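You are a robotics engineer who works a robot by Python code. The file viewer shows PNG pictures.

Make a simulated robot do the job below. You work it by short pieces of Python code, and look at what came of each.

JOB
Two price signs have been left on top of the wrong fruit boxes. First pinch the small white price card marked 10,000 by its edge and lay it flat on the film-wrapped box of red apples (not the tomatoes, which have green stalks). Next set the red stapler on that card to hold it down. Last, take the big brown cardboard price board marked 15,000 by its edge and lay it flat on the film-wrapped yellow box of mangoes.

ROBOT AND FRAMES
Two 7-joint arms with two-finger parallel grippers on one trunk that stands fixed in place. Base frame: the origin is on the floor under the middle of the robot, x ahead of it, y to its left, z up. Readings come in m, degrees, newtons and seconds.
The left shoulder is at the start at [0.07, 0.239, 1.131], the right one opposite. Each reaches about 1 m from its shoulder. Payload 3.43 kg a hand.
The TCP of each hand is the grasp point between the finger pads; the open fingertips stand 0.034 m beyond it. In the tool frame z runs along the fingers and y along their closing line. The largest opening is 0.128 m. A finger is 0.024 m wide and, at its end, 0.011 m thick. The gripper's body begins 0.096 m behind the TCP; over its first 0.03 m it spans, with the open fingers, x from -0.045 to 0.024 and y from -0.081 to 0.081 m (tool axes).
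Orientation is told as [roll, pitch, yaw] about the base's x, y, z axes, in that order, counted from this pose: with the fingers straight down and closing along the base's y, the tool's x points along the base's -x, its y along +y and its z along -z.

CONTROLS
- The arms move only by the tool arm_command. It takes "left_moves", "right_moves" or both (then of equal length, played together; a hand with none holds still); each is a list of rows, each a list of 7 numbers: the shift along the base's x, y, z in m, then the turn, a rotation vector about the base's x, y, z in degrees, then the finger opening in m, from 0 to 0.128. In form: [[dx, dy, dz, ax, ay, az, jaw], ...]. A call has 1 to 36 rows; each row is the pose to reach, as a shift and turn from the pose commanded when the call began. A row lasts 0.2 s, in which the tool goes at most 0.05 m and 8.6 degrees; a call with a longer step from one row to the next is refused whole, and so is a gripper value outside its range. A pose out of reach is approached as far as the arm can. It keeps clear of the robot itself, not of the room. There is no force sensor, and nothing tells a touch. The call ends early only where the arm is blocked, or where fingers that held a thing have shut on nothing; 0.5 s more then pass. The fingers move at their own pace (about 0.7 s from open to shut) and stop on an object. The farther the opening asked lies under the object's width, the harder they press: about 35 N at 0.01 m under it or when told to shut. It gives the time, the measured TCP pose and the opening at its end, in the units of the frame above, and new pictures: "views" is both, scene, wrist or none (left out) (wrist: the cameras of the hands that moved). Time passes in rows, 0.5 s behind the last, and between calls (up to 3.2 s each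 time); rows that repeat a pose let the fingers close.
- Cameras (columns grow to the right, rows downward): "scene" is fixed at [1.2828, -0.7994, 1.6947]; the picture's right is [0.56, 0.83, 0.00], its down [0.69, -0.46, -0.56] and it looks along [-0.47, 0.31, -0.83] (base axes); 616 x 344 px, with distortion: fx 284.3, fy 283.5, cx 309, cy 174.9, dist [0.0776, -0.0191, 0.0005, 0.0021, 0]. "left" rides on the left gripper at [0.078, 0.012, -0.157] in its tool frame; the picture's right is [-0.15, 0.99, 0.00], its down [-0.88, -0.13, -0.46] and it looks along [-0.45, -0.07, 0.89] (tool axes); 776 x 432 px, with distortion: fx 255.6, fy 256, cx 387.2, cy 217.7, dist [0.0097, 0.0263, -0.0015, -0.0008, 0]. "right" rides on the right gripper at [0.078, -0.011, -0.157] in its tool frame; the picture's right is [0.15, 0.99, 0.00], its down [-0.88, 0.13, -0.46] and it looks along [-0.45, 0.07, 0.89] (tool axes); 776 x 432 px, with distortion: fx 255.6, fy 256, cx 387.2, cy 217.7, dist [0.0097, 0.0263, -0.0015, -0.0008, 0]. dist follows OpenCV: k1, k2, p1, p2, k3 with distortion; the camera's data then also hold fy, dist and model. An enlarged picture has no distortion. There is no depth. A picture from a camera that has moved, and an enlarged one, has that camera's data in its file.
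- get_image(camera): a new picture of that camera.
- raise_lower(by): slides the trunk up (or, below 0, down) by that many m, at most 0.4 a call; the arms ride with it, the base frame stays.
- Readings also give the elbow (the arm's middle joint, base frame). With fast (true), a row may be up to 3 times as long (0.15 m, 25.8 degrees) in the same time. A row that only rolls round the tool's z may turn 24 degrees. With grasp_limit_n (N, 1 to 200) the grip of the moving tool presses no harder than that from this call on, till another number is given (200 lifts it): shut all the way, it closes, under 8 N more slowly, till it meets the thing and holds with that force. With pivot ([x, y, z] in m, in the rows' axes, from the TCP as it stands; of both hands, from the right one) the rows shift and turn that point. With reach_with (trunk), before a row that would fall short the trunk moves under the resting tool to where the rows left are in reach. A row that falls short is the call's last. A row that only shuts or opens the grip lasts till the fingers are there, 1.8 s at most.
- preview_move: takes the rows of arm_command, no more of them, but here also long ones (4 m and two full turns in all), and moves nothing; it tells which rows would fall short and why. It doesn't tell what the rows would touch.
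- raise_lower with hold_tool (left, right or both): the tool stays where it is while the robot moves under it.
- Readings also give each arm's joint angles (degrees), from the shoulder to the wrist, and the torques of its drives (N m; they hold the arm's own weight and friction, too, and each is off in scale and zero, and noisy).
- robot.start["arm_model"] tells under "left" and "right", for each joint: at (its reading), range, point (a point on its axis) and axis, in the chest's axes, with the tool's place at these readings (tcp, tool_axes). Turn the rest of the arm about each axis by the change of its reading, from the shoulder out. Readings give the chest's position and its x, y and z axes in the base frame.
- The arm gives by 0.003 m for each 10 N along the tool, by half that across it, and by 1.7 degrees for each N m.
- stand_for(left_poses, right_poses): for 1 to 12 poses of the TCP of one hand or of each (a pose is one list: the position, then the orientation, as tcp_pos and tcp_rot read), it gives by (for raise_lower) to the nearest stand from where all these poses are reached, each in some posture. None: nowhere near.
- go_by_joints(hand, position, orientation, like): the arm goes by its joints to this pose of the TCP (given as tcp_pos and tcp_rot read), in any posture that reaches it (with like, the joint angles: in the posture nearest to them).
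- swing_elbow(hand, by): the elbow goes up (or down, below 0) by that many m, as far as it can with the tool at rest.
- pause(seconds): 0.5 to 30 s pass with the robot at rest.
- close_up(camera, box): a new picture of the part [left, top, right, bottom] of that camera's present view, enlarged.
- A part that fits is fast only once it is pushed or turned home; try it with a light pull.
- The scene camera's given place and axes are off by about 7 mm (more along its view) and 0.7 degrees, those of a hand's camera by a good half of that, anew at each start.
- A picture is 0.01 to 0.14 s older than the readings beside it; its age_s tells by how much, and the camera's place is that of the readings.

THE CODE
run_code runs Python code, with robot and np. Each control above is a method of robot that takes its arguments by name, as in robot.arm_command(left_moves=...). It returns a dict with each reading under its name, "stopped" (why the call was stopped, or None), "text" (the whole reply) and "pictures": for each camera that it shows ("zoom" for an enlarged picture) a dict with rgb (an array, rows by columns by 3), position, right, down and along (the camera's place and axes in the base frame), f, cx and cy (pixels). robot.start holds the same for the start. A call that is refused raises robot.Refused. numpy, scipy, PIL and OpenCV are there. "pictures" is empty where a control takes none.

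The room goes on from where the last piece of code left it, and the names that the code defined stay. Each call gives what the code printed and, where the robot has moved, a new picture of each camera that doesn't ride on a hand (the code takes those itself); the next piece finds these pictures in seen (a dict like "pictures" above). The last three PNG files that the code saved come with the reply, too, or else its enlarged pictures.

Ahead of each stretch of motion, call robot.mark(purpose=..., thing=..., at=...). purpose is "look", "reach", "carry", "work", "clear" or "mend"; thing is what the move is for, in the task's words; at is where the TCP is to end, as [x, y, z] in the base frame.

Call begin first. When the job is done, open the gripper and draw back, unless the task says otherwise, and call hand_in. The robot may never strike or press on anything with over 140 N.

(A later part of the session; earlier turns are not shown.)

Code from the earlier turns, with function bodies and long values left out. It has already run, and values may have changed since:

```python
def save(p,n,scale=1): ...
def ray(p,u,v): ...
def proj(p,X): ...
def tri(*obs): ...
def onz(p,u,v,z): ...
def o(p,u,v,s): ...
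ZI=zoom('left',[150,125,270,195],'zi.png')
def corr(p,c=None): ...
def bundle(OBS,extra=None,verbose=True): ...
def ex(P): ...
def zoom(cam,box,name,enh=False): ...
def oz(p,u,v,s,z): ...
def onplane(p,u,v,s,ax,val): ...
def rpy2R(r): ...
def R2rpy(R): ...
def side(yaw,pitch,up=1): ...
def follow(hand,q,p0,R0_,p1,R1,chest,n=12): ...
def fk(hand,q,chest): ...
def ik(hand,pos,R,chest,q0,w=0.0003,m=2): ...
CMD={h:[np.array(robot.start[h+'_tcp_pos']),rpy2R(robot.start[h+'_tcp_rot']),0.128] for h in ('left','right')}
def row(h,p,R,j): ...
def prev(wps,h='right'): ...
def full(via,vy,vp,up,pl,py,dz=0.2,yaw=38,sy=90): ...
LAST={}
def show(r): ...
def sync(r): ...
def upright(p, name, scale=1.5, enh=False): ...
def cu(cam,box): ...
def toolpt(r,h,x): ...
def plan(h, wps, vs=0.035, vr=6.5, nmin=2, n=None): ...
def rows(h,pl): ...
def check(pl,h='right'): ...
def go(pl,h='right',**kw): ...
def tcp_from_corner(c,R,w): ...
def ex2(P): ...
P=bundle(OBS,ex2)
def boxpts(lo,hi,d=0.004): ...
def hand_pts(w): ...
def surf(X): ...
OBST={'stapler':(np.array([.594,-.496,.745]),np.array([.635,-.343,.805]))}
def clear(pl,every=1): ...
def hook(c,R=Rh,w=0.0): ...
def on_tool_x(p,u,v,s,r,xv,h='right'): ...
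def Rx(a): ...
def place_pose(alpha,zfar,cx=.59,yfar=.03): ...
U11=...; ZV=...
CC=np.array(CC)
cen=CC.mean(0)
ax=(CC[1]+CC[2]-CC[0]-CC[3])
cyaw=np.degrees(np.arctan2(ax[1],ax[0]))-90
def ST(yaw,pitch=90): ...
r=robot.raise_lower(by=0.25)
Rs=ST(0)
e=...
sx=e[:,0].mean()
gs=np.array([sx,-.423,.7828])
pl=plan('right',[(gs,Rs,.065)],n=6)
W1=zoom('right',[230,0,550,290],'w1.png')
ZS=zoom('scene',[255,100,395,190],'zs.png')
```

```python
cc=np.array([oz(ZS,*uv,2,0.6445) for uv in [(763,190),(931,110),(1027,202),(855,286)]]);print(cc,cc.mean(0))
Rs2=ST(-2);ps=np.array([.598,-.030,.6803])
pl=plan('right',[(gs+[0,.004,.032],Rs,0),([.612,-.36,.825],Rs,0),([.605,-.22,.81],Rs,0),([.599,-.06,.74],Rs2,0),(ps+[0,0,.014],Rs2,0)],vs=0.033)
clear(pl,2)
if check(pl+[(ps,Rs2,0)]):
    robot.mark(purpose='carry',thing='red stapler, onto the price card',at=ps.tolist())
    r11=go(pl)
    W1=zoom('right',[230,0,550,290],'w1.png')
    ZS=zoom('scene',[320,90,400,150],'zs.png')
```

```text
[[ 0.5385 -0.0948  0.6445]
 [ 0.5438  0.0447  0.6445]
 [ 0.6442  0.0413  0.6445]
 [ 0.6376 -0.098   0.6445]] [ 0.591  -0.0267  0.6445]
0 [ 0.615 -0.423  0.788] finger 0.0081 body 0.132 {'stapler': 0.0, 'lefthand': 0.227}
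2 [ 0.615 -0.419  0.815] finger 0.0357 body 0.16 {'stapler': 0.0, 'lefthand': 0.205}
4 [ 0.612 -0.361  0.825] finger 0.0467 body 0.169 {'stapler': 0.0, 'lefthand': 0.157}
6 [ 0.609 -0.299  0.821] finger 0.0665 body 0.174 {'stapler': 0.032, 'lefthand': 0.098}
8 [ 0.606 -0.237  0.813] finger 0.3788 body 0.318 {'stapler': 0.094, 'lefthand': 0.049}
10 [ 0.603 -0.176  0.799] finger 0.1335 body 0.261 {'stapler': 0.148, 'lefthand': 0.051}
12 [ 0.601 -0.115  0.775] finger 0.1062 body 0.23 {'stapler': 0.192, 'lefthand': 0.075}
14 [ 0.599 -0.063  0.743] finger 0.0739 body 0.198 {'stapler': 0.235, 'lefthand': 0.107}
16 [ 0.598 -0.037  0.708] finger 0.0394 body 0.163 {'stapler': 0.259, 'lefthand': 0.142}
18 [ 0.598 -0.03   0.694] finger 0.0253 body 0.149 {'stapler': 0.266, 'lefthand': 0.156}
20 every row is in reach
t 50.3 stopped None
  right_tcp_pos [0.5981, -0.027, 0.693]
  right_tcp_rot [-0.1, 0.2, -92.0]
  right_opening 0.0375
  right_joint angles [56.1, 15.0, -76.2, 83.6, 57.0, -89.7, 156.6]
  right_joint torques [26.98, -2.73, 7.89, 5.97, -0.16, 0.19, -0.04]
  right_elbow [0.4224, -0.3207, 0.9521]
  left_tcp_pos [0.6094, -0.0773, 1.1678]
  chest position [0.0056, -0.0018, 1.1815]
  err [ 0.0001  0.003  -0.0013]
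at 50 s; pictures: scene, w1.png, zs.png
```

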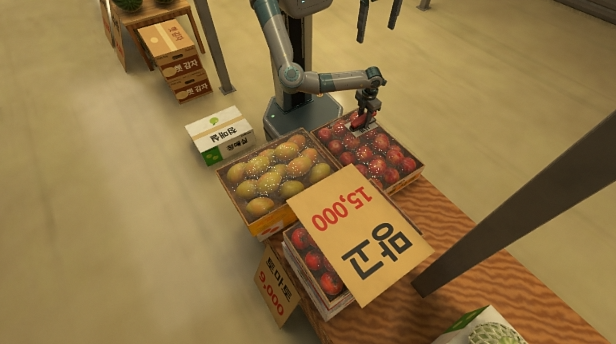

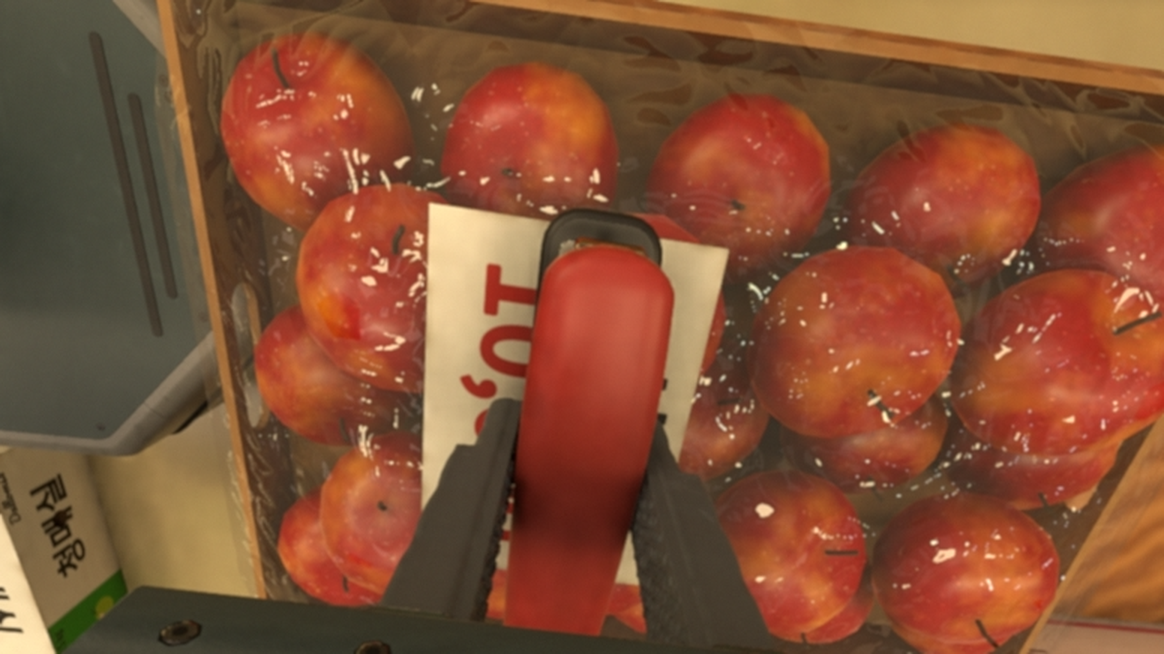

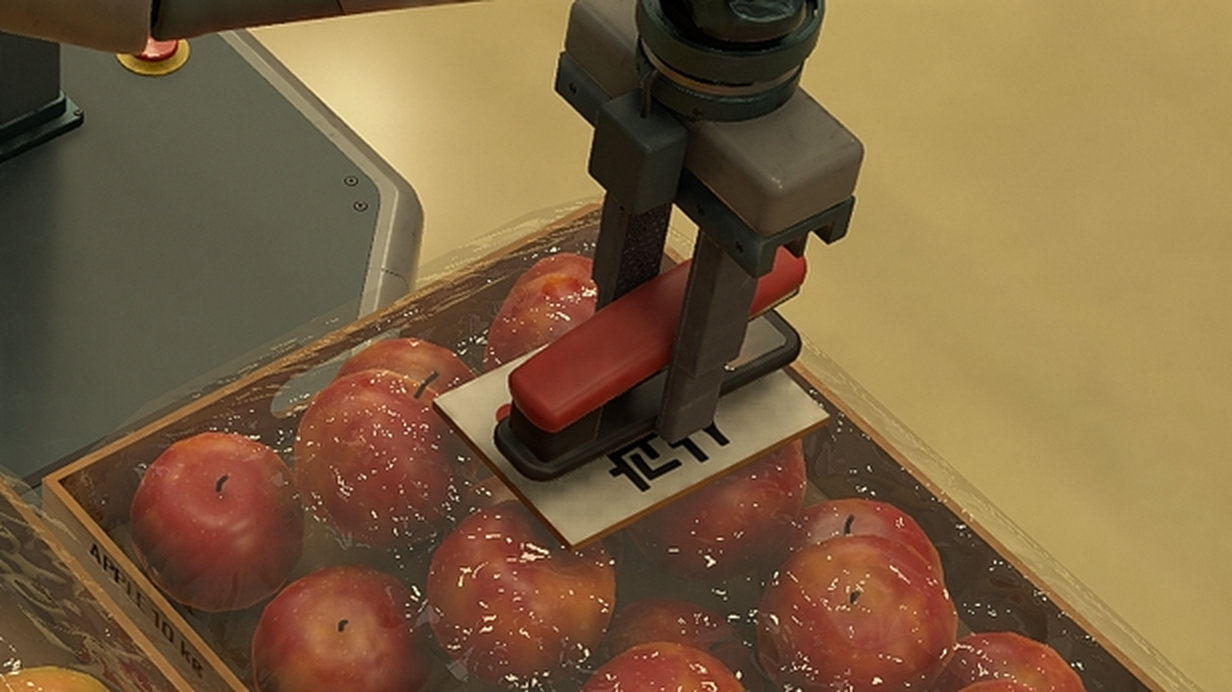

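```python
ps=np.array([.598,-.031,.6808])
a=plan('right',[(ps,Rs2,0)],n=3)+[(ps,Rs2,0)]
Rb=side(0,4.7,1);gb=np.array([.843,-.451,.8175]);pb=np.array([.765,-.451,.828])
keep=CMD['right'];CMD['right']=[ps,Rs2,.07]
b=[(ps,Rs2,.07)]+plan('right',[(ps+[0,-.005,.082],Rs2,.07),([.64,-.16,.815],side(0,58,1),.07),([.70,-.33,.85],side(0,25,1),.07),([.74,-.435,.84],side(0,9,1),.07),(pb,Rb,.07)],vs=.038,vr=7)
CMD['right']=keep
OBST['stapler']=(np.array([.578,-.105,.644]),np.array([.618,.048,.705]))
OBST['board']=(np.array([.825,-.601,.792]),np.array([1.246,-.299,.7975]))
clear(b+[(gb,Rb,.07)])
Rl=side(0,1,1)
if check(a+b+[(gb,Rb,.07),(gb+[-.02,0,.03],Rl,0),(np.array([.425,-.52,.82]),Rl,0),(np.array([.421,-.52,.75]),Rl,0),(np.array([.33,-.52,.75]),Rl,0)]):
    r=go(a)
    robot.mark(purpose='clear',thing='red stapler',at=(ps+[0,0,.082]).tolist())
    r=go(b[:1])
    robot.mark(purpose='reach',thing='big brown cardboard price board marked 15,000',at=gb.tolist())
    r12=go(b[1:])
    U14=upright(cu('right',[260,0,500,225]),'u14.png',1.5)
    ZS=zoom('scene',[320,90,400,150],'zs.png')
    ZW=zoom('scene',[240,130,450,330],'zw.png')
```

```text
0 [ 0.598 -0.031  0.681] finger 0.0118 body 0.136 {'stapler': 0.015, 'lefthand': 0.169, 'board': 0.291}
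1 [ 0.598 -0.031  0.686] finger 0.0165 body 0.141 {'stapler': 0.015, 'lefthand': 0.164, 'board': 0.291}
2 [ 0.598 -0.031  0.7  ] finger 0.0307 body 0.155 {'stapler': 0.015, 'lefthand': 0.15, 'board': 0.291}
3 [ 0.598 -0.032  0.722] finger 0.0534 body 0.177 {'stapler': 0.015, 'lefthand': 0.128, 'board': 0.291}
4 [ 0.598 -0.034  0.749] finger 0.0802 body 0.204 {'stapler': 0.018, 'lefthand': 0.101, 'board': 0.293}
5 [ 0.598 -0.039  0.769] finger 0.0983 body 0.223 {'stapler': 0.031, 'lefthand': 0.079, 'board': 0.296}
6 [ 0.603 -0.055  0.783] finger 0.1073 body 0.233 {'stapler': 0.039, 'lefthand': 0.063, 'board': 0.288}
7 [ 0.612 -0.081  0.794] finger 0.1139 body 0.234 {'stapler': 0.044, 'lefthand': 0.056, 'board': 0.26}
8 [ 0.624 -0.113  0.803] finger 0.119 body 0.232 {'stapler': 0.049, 'lefthand': 0.062, 'board': 0.227}
9 [ 0.635 -0.145  0.811] finger 0.1241 body 0.229 {'stapler': 0.061, 'lefthand': 0.076, 'board': 0.195}
10 [ 0.645 -0.175  0.819] finger 0.1331 body 0.225 {'stapler': 0.084, 'lefthand': 0.093, 'board': 0.167}
11 [ 0.656 -0.207  0.829] finger 0.1565 body 0.233 {'stapler': 0.115, 'lefthand': 0.11, 'board': 0.142}
12 [ 0.668 -0.24   0.837] finger 0.3804 body 0.213 {'stapler': 0.151, 'lefthand': 0.129, 'board': 0.123}
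13 [ 0.68  -0.274  0.845] finger 0.1179 body 0.141 {'stapler': 0.188, 'lefthand': 0.155, 'board': 0.112}
14 [ 0.692 -0.309  0.849] finger 0.0657 body 0.107 {'stapler': 0.215, 'lefthand': 0.185, 'board': 0.108}
15 [ 0.704 -0.343  0.85 ] finger 0.0539 body 0.085 {'stapler': 0.221, 'lefthand': 0.219, 'board': 0.103}
16 [ 0.715 -0.379  0.848] finger 0.0544 body 0.07 {'stapler': 0.235, 'lefthand': 0.252, 'board': 0.089}
17 [ 0.727 -0.412  0.844] finger 0.05 body 0.058 {'stapler': 0.251, 'lefthand': 0.283, 'board': 0.073}
18 [ 0.739 -0.433  0.84 ] finger 0.0469 body 0.046 {'stapler': 0.261, 'lefthand': 0.306, 'board': 0.059}
19 [ 0.752 -0.444  0.835] finger 0.042 body 0.036 {'stapler': 0.265, 'lefthand': 0.322, 'board': 0.044}
20 [ 0.762 -0.449  0.83 ] finger 0.0368 body 0.028 {'stapler': 0.266, 'lefthand': 0.333, 'board': 0.033}
21 [ 0.765 -0.451  0.828] finger 0.0349 body 0.026 {'stapler': 0.267, 'lefthand': 0.337, 'board': 0.029}
22 [ 0.843 -0.451  0.818] finger 0.0406 body 0.018 {'stapler': 0.267, 'lefthand': 0.347, 'board': 0.008}
31 every row is in reach
t 51.4 stopped None
  right_tcp_pos [0.5972, -0.0286, 0.6805]
  right_tcp_rot [-0.1, 0.2, -92.0]
  right_opening 0.0375
  right_joint angles [55.2, 14.8, -76.4, 82.5, 56.2, -88.6, 155.9]
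  right_joint torques [26.25, -1.98, 7.86, 6.0, -0.14, 0.25, -0.11]
  right_elbow [0.4246, -0.3209, 0.9446]
  left_tcp_pos [0.6094, -0.0773, 1.1678]
  chest position [0.0055, -0.0017, 1.1815]
  err [-0.0008  0.0024 -0.0003]
t 51.9 stopped None
  right_tcp_pos [0.5979, -0.028, 0.6811]
  right_tcp_rot [-0.2, 0.3, -92.0]
  right_opening 0.0702
  right_joint angles [55.2, 14.8, -76.3, 82.3, 56.3, -88.5, 155.7]
  right_joint torques [26.56, -2.94, 7.1, 5.26, -0.03, 0.08, -0.11]
  right_elbow [0.4246, -0.3209, 0.9446]
  left_tcp_pos [0.6094, -0.0773, 1.1678]
  chest position [0.0054, -0.0018, 1.1815]
  err [-0.0001  0.003   0.0003]
t 56.5 stopped None
  right_tcp_pos [0.764, -0.4513, 0.8279]
  right_tcp_rot [85.0, -0.1, -89.8]
  right_opening 0.0702
  right_joint angles [15.4, 38.3, -17.0, 88.0, -16.2, -14.1, 146.7]
  right_joint torques [17.62, 11.9, 6.55, 7.95, -0.36, 0.74, -0.11]
  right_elbow [0.1925, -0.4957, 0.8575]
  left_tcp_pos [0.6093, -0.0779, 1.1678]
  chest position [0.0049, -0.0012, 1.1804]
  err [-0.001  -0.0003 -0.0001]
at 57 s; pictures: scene, u14.png, zs.png, zw.png
```

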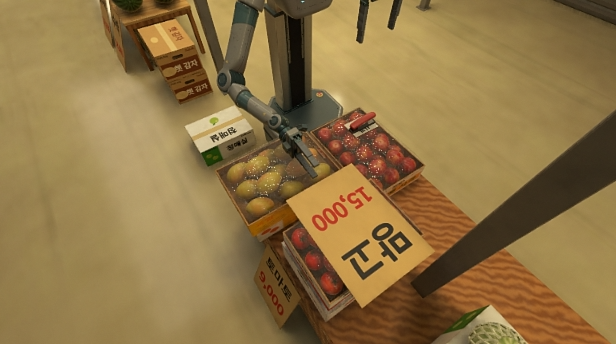

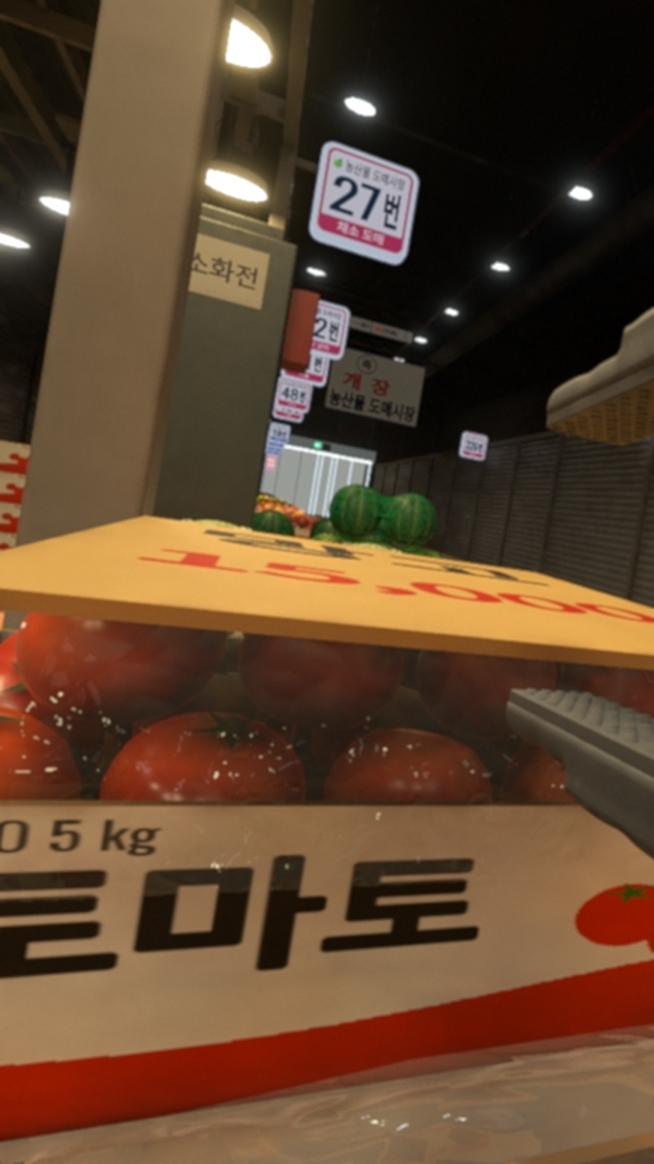

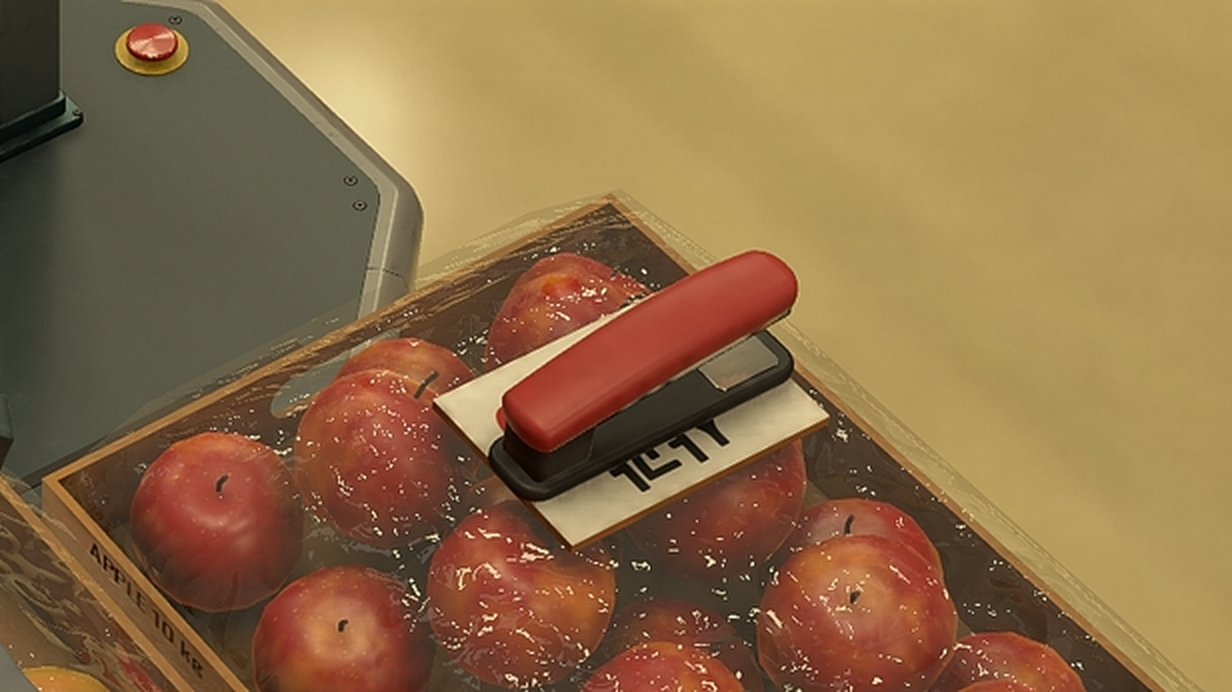

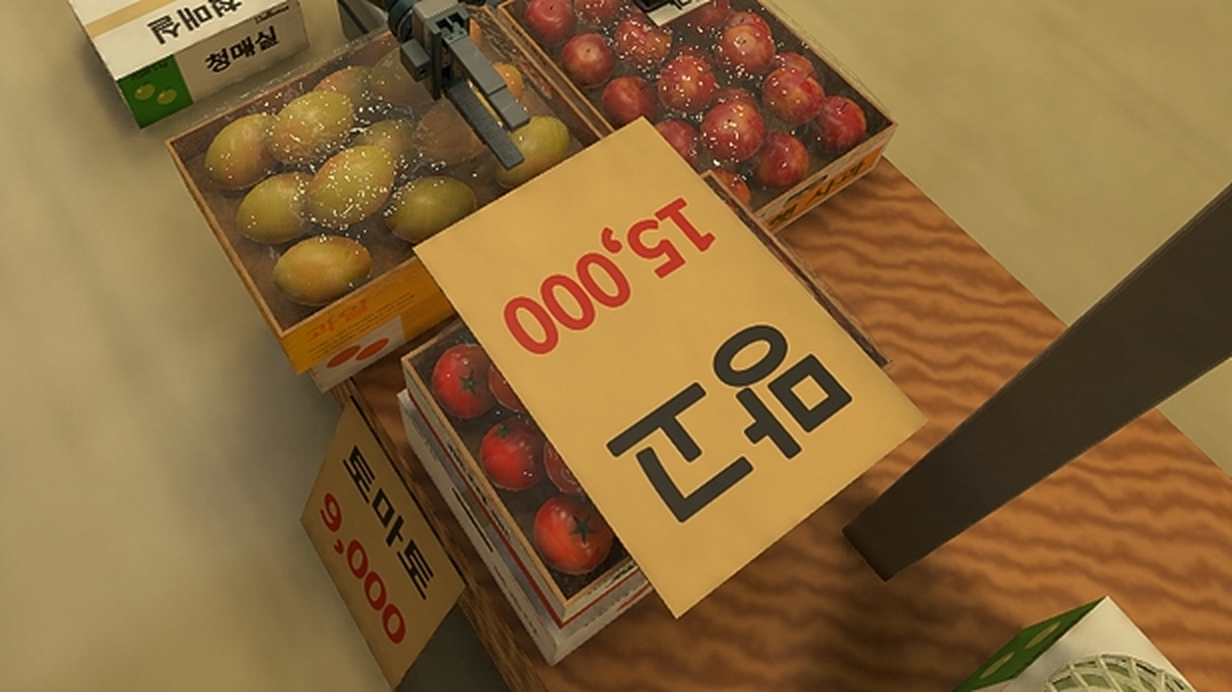

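```python
bb=np.array([oz(ZW,*uv,2,0.797) for uv in [(413,247),(643,116),(928,420),(677,616)]]);print(bb)
print(onplane(U14,400,630,1.5,0,.826),onplane(U14,398,645,1.5,0,.826))
assert abs(bb[:2,0].mean()-.826)<.006 and abs(bb[:,1].mean()+.451)<.006
pl=plan('right',[([.786,-.451,.8205],Rb,.07),(gb,Rb,.07)],n=7)
clear(pl)
if check(pl):
    r13=go(pl+[(gb,Rb,.07),(gb,Rb,.05),(gb,Rb,0.0)][::2])
    U14=upright(cu('right',[260,0,500,225]),'u14.png',1.5)
    ZW=zoom('scene',[240,130,450,330],'zw.png')
```

```text
[[ 0.8245 -0.5998  0.797 ]
 [ 0.8263 -0.2997  0.797 ]
 [ 1.2465 -0.3011  0.797 ]
 [ 1.2456 -0.6002  0.797 ]]
[ 0.826  -0.4137  0.7952] [ 0.826  -0.4139  0.7908]
0 [ 0.769 -0.451  0.826] finger 0.0333 body 0.024 {'stapler': 0.266, 'lefthand': 0.338, 'board': 0.025}
1 [ 0.782 -0.451  0.821] finger 0.0295 body 0.019 {'stapler': 0.265, 'lefthand': 0.342, 'board': 0.015}
2 [ 0.796 -0.451  0.82 ] finger 0.0291 body 0.017 {'stapler': 0.264, 'lefthand': 0.343, 'board': 0.01}
3 [ 0.81  -0.451  0.818] finger 0.029 body 0.016 {'stapler': 0.264, 'lefthand': 0.344, 'board': 0.01}
4 [ 0.825 -0.451  0.818] finger 0.032 body 0.017 {'stapler': 0.265, 'lefthand': 0.345, 'board': 0.009}
5 [ 0.838 -0.451  0.818] finger 0.0374 body 0.017 {'stapler': 0.266, 'lefthand': 0.346, 'board': 0.009}
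6 [ 0.843 -0.451  0.818] finger 0.0406 body 0.018 {'stapler': 0.267, 'lefthand': 0.347, 'board': 0.008}
7 every row is in reach
t 59.1 stopped None
  right_tcp_pos [0.842, -0.4496, 0.8184]
  right_tcp_rot [85.2, 0.3, -89.9]
  right_opening 0.0043
  right_joint angles [27.6, 32.8, -21.0, 70.1, -15.0, -6.8, 143.3]
  right_joint torques [22.44, 10.64, 5.51, 8.17, -0.15, 0.78, -0.01]
  right_elbow [0.2668, -0.4635, 0.8693]
  left_tcp_pos [0.6093, -0.0778, 1.1679]
  chest position [0.0052, -0.001, 1.1803]
  err [-0.001   0.0014  0.0009]
at 59 s; pictures: scene, u14.png, zw.png
```

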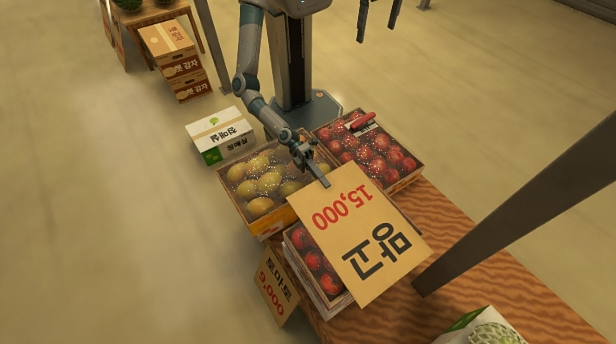

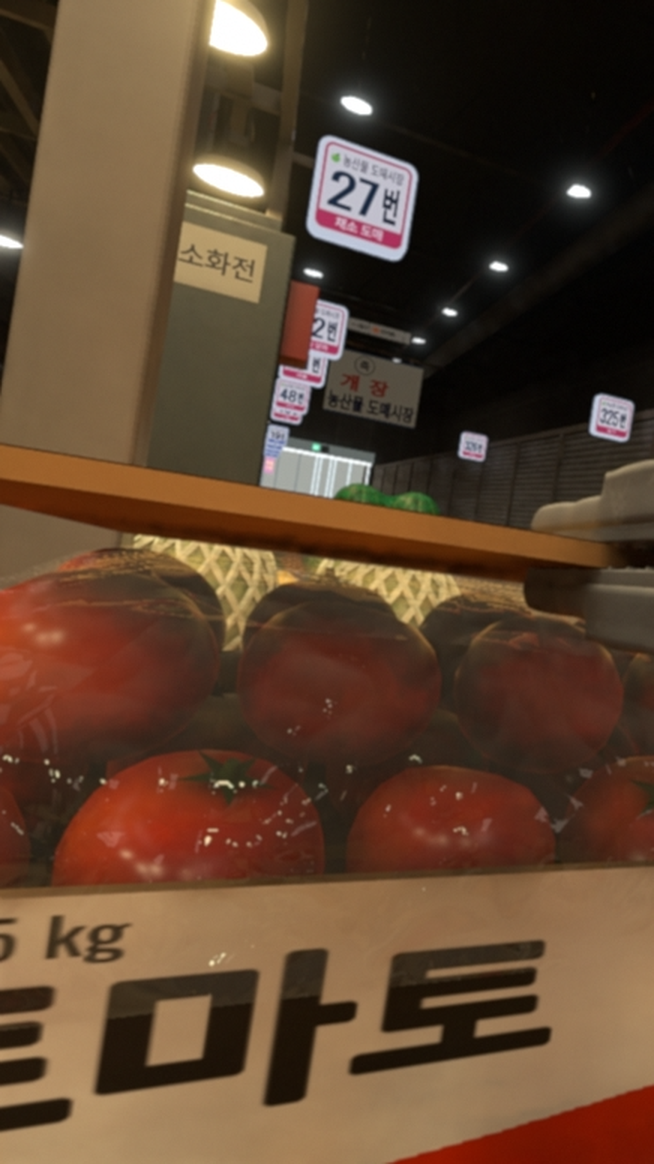

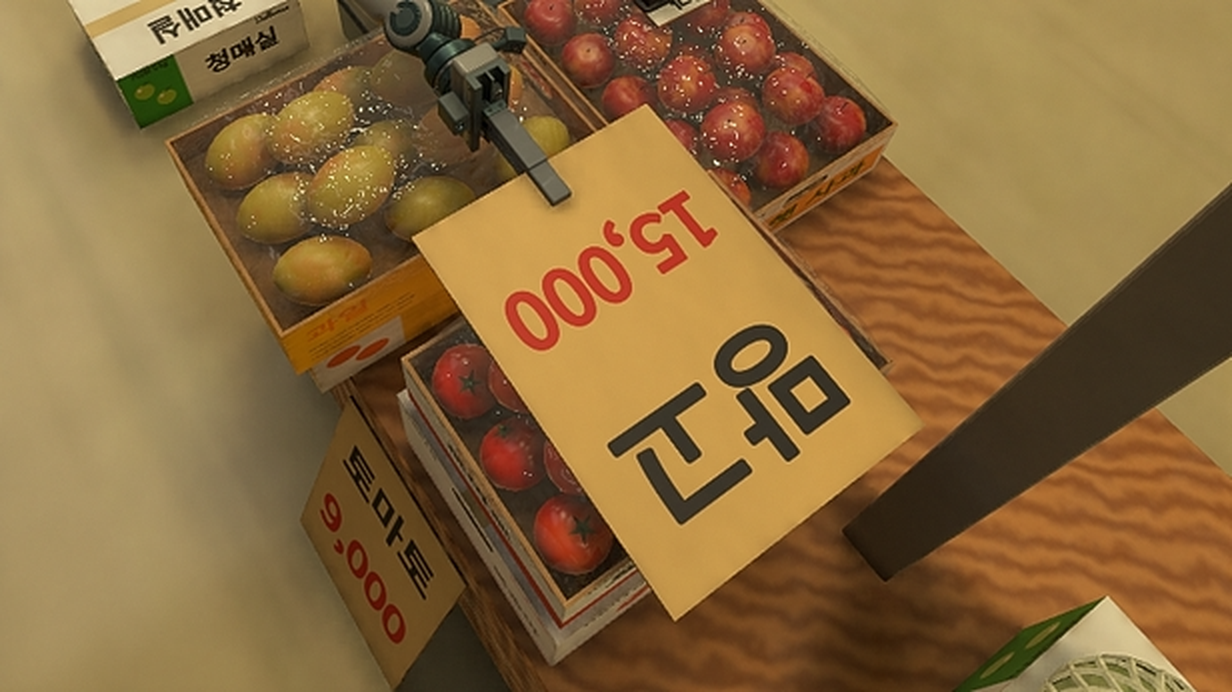

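```python
Rl=side(0,-0.5,1);hb=np.array([.421,-.521,.78]);fb=np.array([.421,-.521,.7485])
OBST.pop('board',None)
pl=plan('right',[([.835,-.458,.843],side(0,1,1),0),([.74,-.51,.85],Rl,0),([.49,-.521,.84],Rl,0),([.43,-.521,.81],Rl,0),(hb,Rl,0)],vs=.028,vr=3)
clear(pl,2)
q=np.array(LAST['right_joint angles']);ch=np.array(LAST['chest position'])
for p,R,j in pl[::2]:
    q,e,er=ik('right',p,R,ch,q);print(q.round(0),round(e,4),fk('right',q,ch)[2][3])
ok=check(pl+[(fb,Rl,0),(fb+[-.09,0,0],Rl,.03)])
if ok:
    robot.mark(purpose='carry',thing='big brown price board, onto the yellow box of mangoes',at=fb.tolist())
    r14=go(pl)
    U14=upright(cu('right',[260,0,500,225]),'u14.png',2)
    ZW=zoom('scene',[190,90,400,260],'zw.png')
    ZX=zoom('left',[0,20,330,280],'zx.png')
```

```text
0 [ 0.843 -0.451  0.82 ] finger 0.0792 body 0.02 {'stapler': 0.268, 'lefthand': 0.346}
2 [ 0.838 -0.455  0.839] finger 0.0915 body 0.033 {'stapler': 0.275, 'lefthand': 0.338}
4 [ 0.815 -0.473  0.847] finger 0.0869 body 0.037 {'stapler': 0.291, 'lefthand': 0.345}
6 [ 0.76  -0.505  0.85 ] finger 0.0869 body 0.039 {'stapler': 0.32, 'lefthand': 0.365}
8 [ 0.707 -0.513  0.85 ] finger 0.0865 body 0.038 {'stapler': 0.328, 'lefthand': 0.372}
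10 [ 0.652 -0.517  0.849] finger 0.0855 body 0.037 {'stapler': 0.338, 'lefthand': 0.384}
12 [ 0.596 -0.519  0.847] finger 0.0838 body 0.041 {'stapler': 0.356, 'lefthand': 0.404}
14 [ 0.54  -0.521  0.844] finger 0.0813 body 0.378 {'stapler': 0.38, 'lefthand': 0.43}
16 [ 0.487 -0.521  0.84 ] finger 0.0834 body 0.373 {'stapler': 0.407, 'lefthand': 0.453}
18 [ 0.437 -0.521  0.818] finger 0.0849 body 0.351 {'stapler': 0.43, 'lefthand': 0.477}
20 [ 0.423 -0.521  0.792] finger 0.0874 body 0.326 {'stapler': 0.429, 'lefthand': 0.498}
22 [ 0.421 -0.521  0.78 ] finger 0.0939 body 0.314 {'stapler': 0.427, 'lefthand': 0.506}
[ 28.  32. -21.  68. -16.  -6. 143.] 0.0 [ 0.2709 -0.4579  0.8702]
[ 27.  33. -19.  71. -19.  -5. 147.] 0.0 [ 0.2649 -0.4613  0.8689]
[ 23.  35. -16.  75. -19.  -4. 147.] 0.0 [ 0.2411 -0.4742  0.8645]
[ 14.  39. -10.  82. -18.  -4. 148.] 0.0 [ 0.1864 -0.5017  0.8616]
[  5.  40.  -4.  90. -18.  -4. 149.] 0.0 [ 0.1333 -0.5132  0.8566]
[ -4.  41.   2.  98. -18.  -5. 149.] 0.0 [ 0.0783 -0.5181  0.8549]
[-14.  40.   8. 105. -19.  -3. 149.] 0.0 [ 0.0219 -0.5155  0.8563]
[-23.  37.  15. 110. -19.  -1. 149.] 0.0 [-0.0333 -0.5051  0.8606]
[-31.  34.  20. 114. -19.   2. 148.] 0.0 [-0.0843 -0.488   0.8676]
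[-37.  29.  24. 114. -22.   9. 148.] 0.0 [-0.1269 -0.4554  0.8673]
[-37.  26.  25. 110. -23.  14. 147.] 0.0 [-0.1331 -0.4357  0.8584]
[-36.  25.  24. 109. -23.  16. 146.] 0.0 [-0.1316 -0.4288  0.8533]
25 every row is in reach
t 64.1 stopped None
  right_tcp_pos [0.4199, -0.5185, 0.7809]
  right_tcp_rot [90.4, 0.2, -89.9]
  right_opening 0.0043
  right_joint angles [-36.9, 24.8, 24.1, 109.6, -20.9, 15.0, 144.0]
  right_joint torques [-1.79, 9.45, 5.23, 8.89, 0.23, 0.92, -0.09]
  right_elbow [-0.1339, -0.4299, 0.8571]
  left_tcp_pos [0.6093, -0.078, 1.1677]
  chest position [0.003, -0.003, 1.1811]
  err [-0.0011  0.0025  0.0009]
at 64 s; pictures: scene, u14.png, zw.png, zx.png
```

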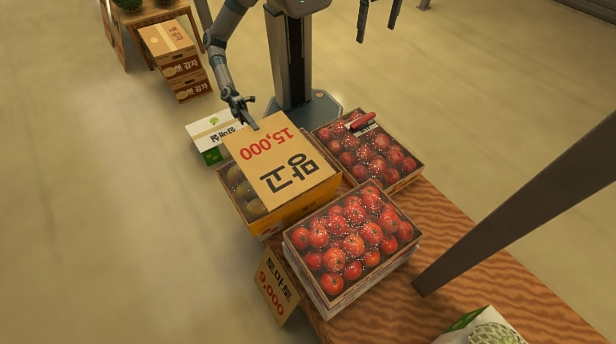

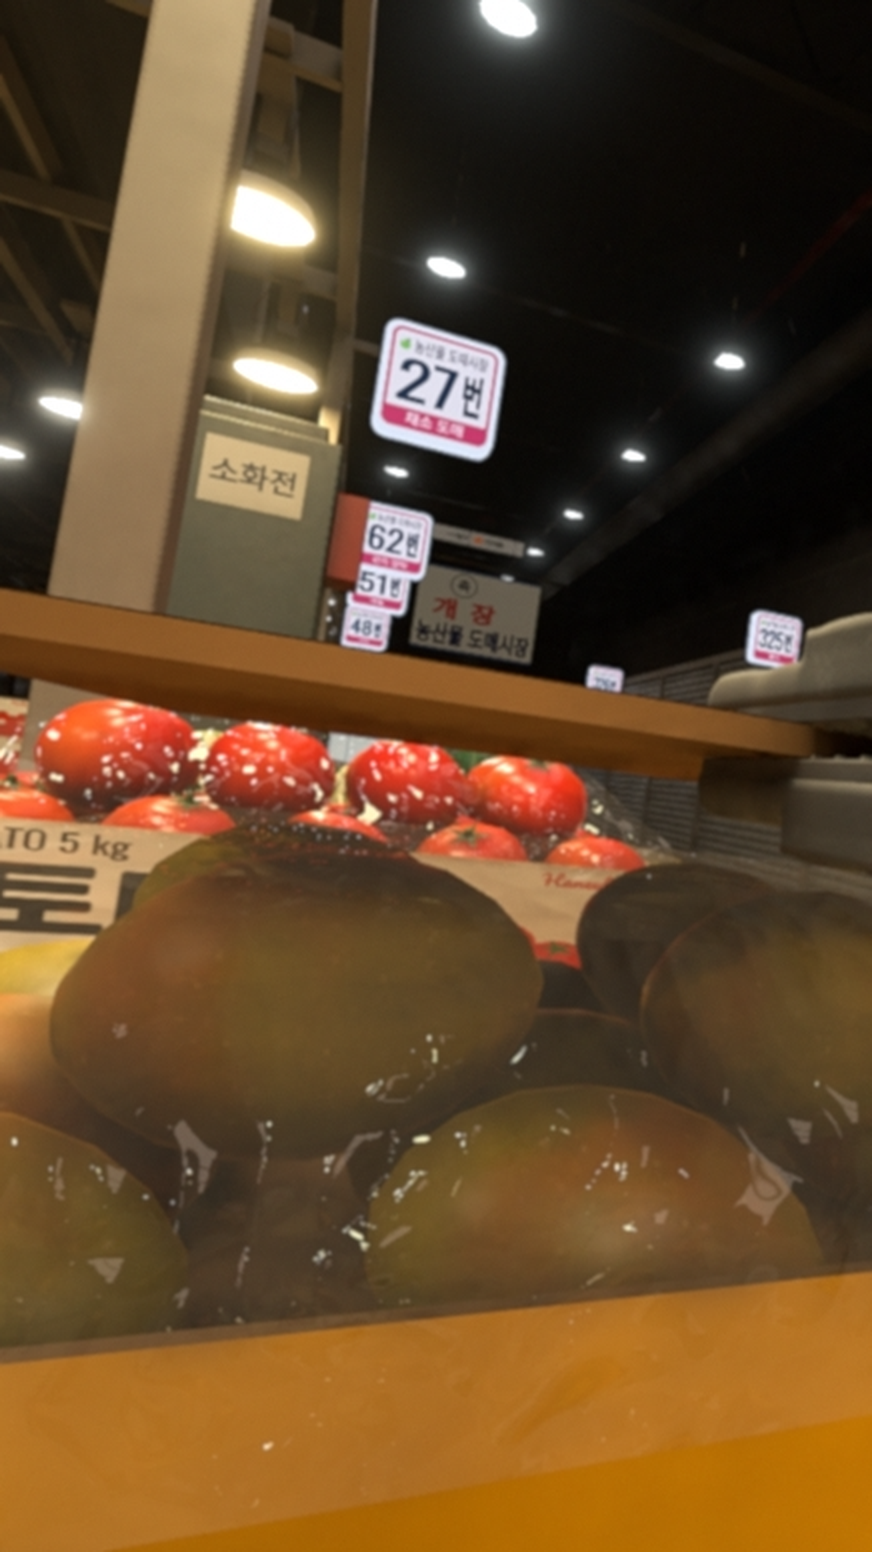

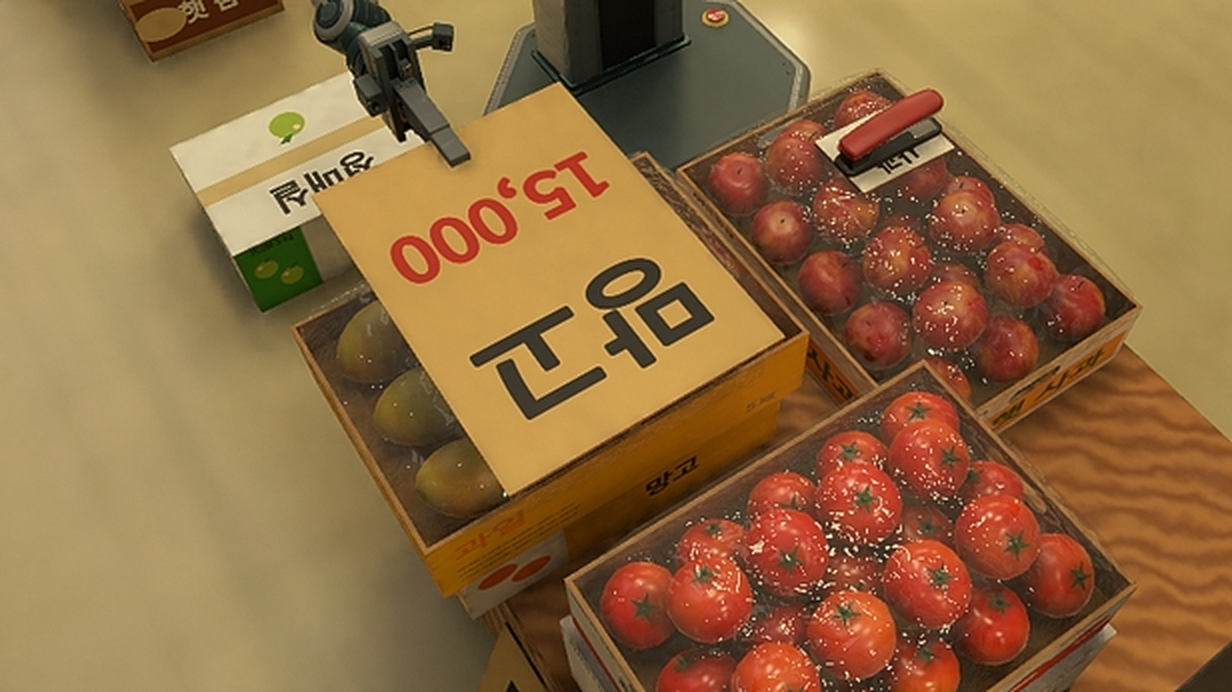

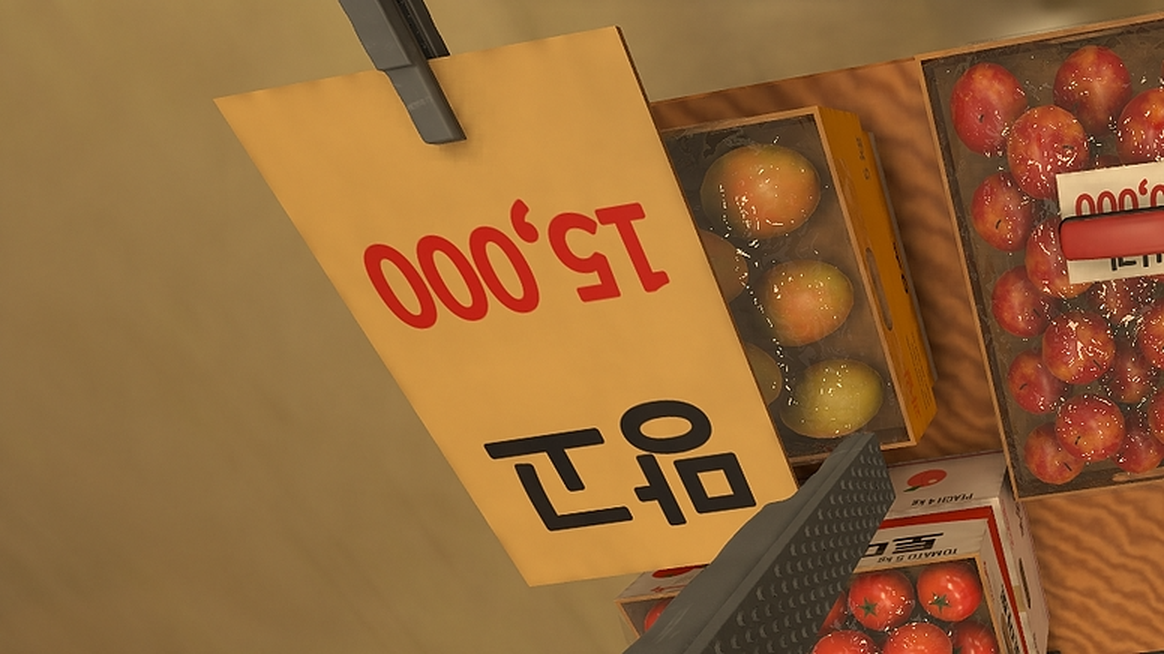

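```python
B=np.array([tri(o(corr(ZW),*a,2),o(corr(ZX),*b,1.5))[0] for a,b in [((313,197),(214,99)),((559,81),(614,26)),((508,495),(528,586))]]);print(B,(B[1]+B[2])/2)
assert np.abs((B[1]+B[2])[:2]/2-[.6145,-.52]).max()<.012 and abs(B[2,2]-B[0,2])<.01
Rf=side(0,0,1);fb=np.array([.4215,-.522,.7482])
a=plan('right',[(fb,Rf,0)],n=5)+[(fb,Rf,0)]
r=go(a)
end=np.array([.32,-.522,.765])
robot.mark(purpose='clear',thing='big brown price board',at=end.tolist())
b=[(fb,Rf,.03)]+plan('right',[(fb+[-.062,0,0],Rf,.03),(end,Rf,.11)],n=7)
clear(b)
if check(b):
    r15=go(b)
    U14=upright(cu('right',[260,0,500,225]),'u14.png',1.5)
    ZW=zoom('scene',[190,90,440,330],'zw.png')
    ZX=zoom('left',[20,0,500,270],'zx.png')
```

```text
[[ 0.4043 -0.6688  0.7817]
 [ 0.4039 -0.3691  0.785 ]
 [ 0.8233 -0.6704  0.7851]] [ 0.6136 -0.5198  0.785 ]
t 65.8 stopped None
  right_tcp_pos [0.4222, -0.5194, 0.7485]
  right_tcp_rot [90.0, 0.0, -89.9]
  right_opening 0.0043
  right_joint angles [-34.4, 23.1, 22.9, 104.1, -21.0, 18.9, 141.4]
  right_joint torques [-2.78, 9.74, 4.47, 8.57, 0.39, 0.69, 0.04]
  right_elbow [-0.1251, -0.4209, 0.842]
  left_tcp_pos [0.6092, -0.0778, 1.1678]
  chest position [0.0029, -0.0028, 1.1811]
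  err [0.0007 0.0026 0.0003]
0 [ 0.422 -0.522  0.748] finger 0.0427 body 0.283 {'stapler': 0.423, 'lefthand': 0.518}
1 [ 0.415 -0.522  0.748] finger 0.3162 body 0.283 {'stapler': 0.425, 'lefthand': 0.52}
2 [ 0.397 -0.522  0.748] finger 0.3162 body 0.283 {'stapler': 0.431, 'lefthand': 0.525}
3 [ 0.378 -0.522  0.748] finger 0.3162 body 0.283 {'stapler': 0.438, 'lefthand': 0.532}
4 [ 0.359 -0.522  0.748] finger 0.2762 body 0.283 {'stapler': 0.445, 'lefthand': 0.513}
5 [ 0.341 -0.522  0.753] finger 0.2807 body 0.288 {'stapler': 0.453, 'lefthand': 0.517}
6 [ 0.326 -0.522  0.762] finger 0.2895 body 0.297 {'stapler': 0.46, 'lefthand': 0.519}
7 [ 0.32  -0.522  0.765] finger 0.293 body 0.3 {'stapler': 0.463, 'lefthand': 0.52}
8 every row is in reach
t 68.2 stopped None
  right_tcp_pos [0.3178, -0.5201, 0.7637]
  right_tcp_rot [89.9, -0.1, -89.9]
  right_opening 0.1105
  right_joint angles [-47.0, 17.6, 30.5, 109.6, -20.1, 26.8, 141.7]
  right_joint torques [-8.11, 6.26, 5.25, 8.36, 0.42, 0.86, -0.09]
  right_elbow [-0.2053, -0.3886, 0.8841]
  left_tcp_pos [0.6093, -0.0779, 1.1677]
  chest position [0.0025, -0.0027, 1.1809]
  err [-0.0022  0.0019 -0.0013]
at 68 s; pictures: scene, u14.png, zw.png, zx.png
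```

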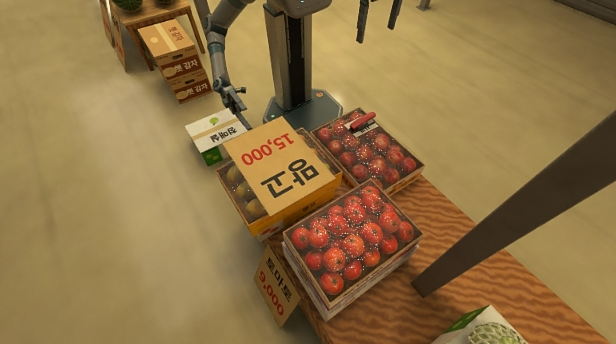

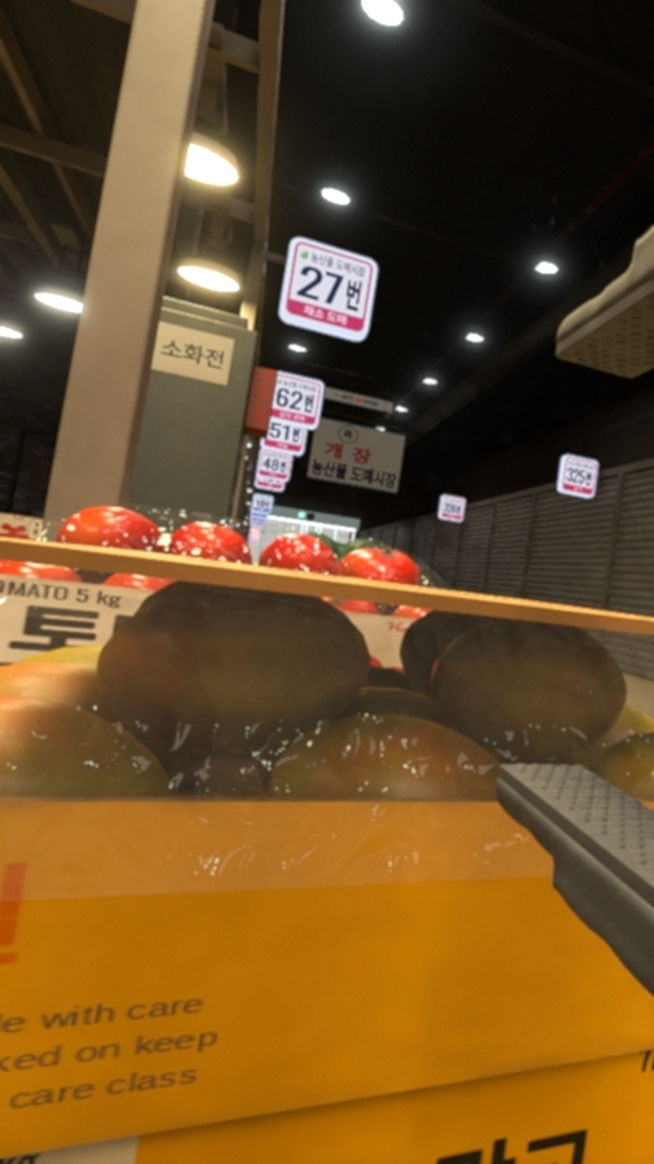

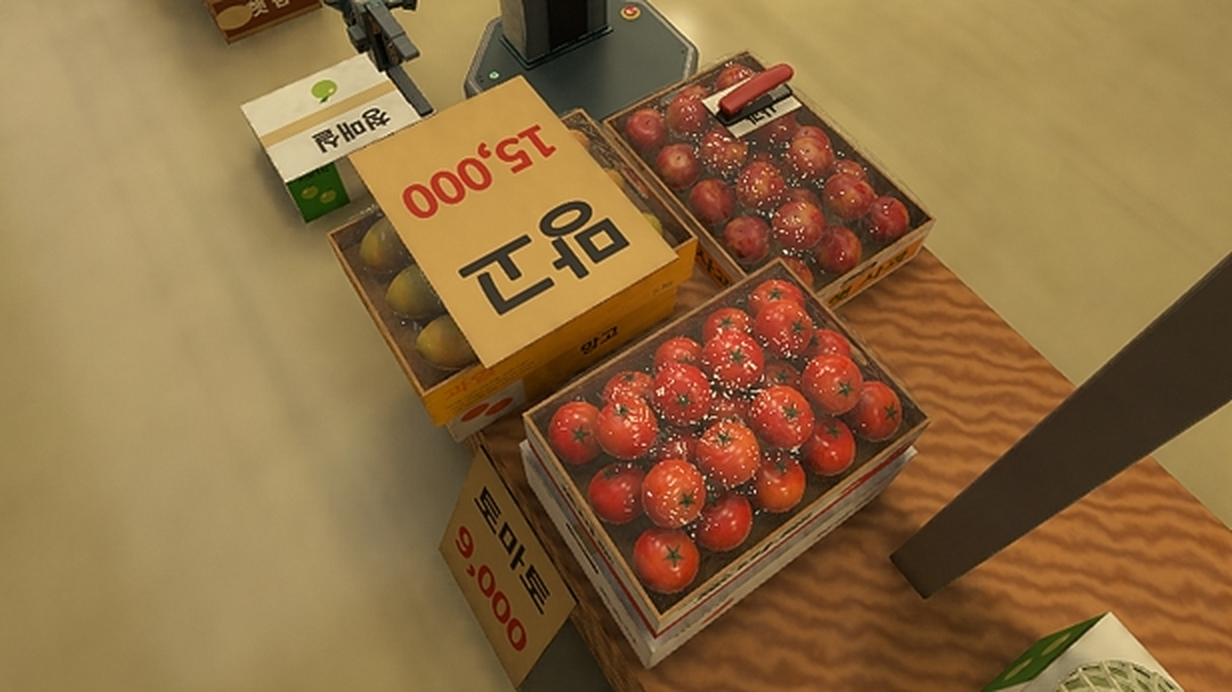

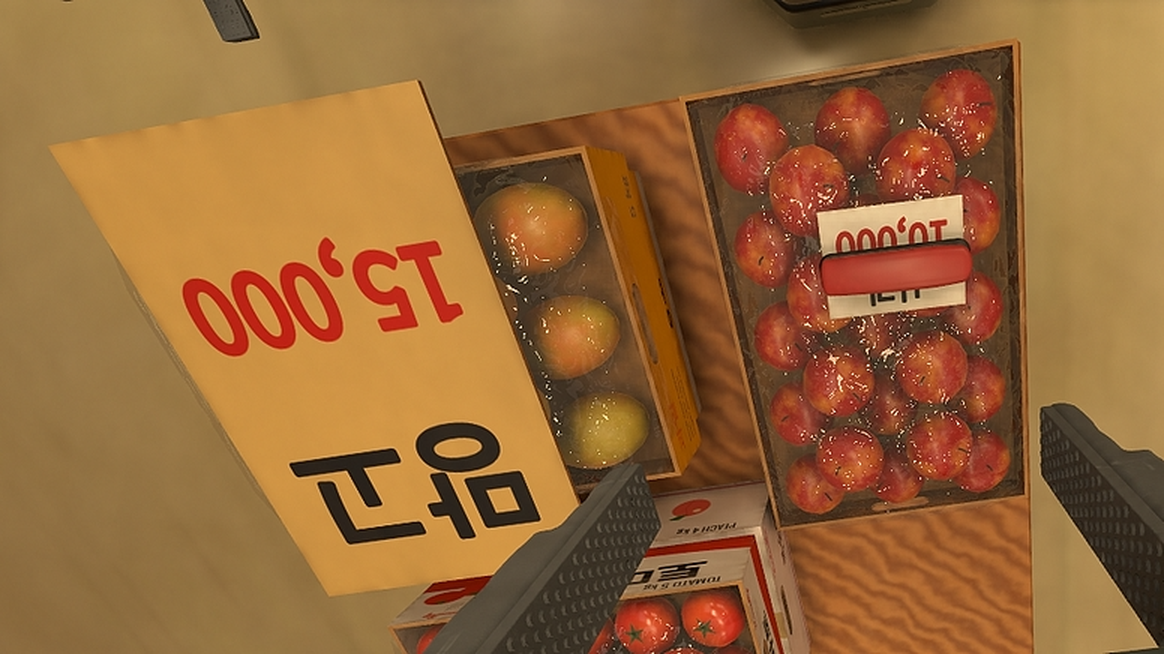

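```python
B=np.array([tri(o(corr(ZW),*a,2),o(corr(ZX),*b,1.5))[0] for a,b in [((347,156),(49,146)),((520,75),(417,80)),((485,368),(329,596))]]);print('board',B,(B[1]+B[2])/2)
for n,uv in [('m--',(328,234)),('m+-',(422,395)),('a--',(602,121)),('a++',(935,219)),('t--',(523,414)),('t-+',(779,257))]:
    print(n,np.round(oz(ZW,*uv,2,P[n][2])-P[n],3))
```

```text
board [[ 0.4055 -0.6712  0.7492]
 [ 0.4053 -0.3708  0.7499]
 [ 0.8254 -0.6719  0.7503]] [ 0.6153 -0.5214  0.7501]
m-- [-0.     0.001  0.   ]
m+- [-0.003 -0.     0.   ]
a-- [-0.002 -0.002  0.   ]
a++ [-0.002 -0.001  0.   ]
t-- [-0.003 -0.001  0.   ]
t-+ [-0.001 -0.001  0.   ]
at 68 s; pictures: none, as the robot has not moved
```

Request:
hand_in()

```text
Handed in.
```

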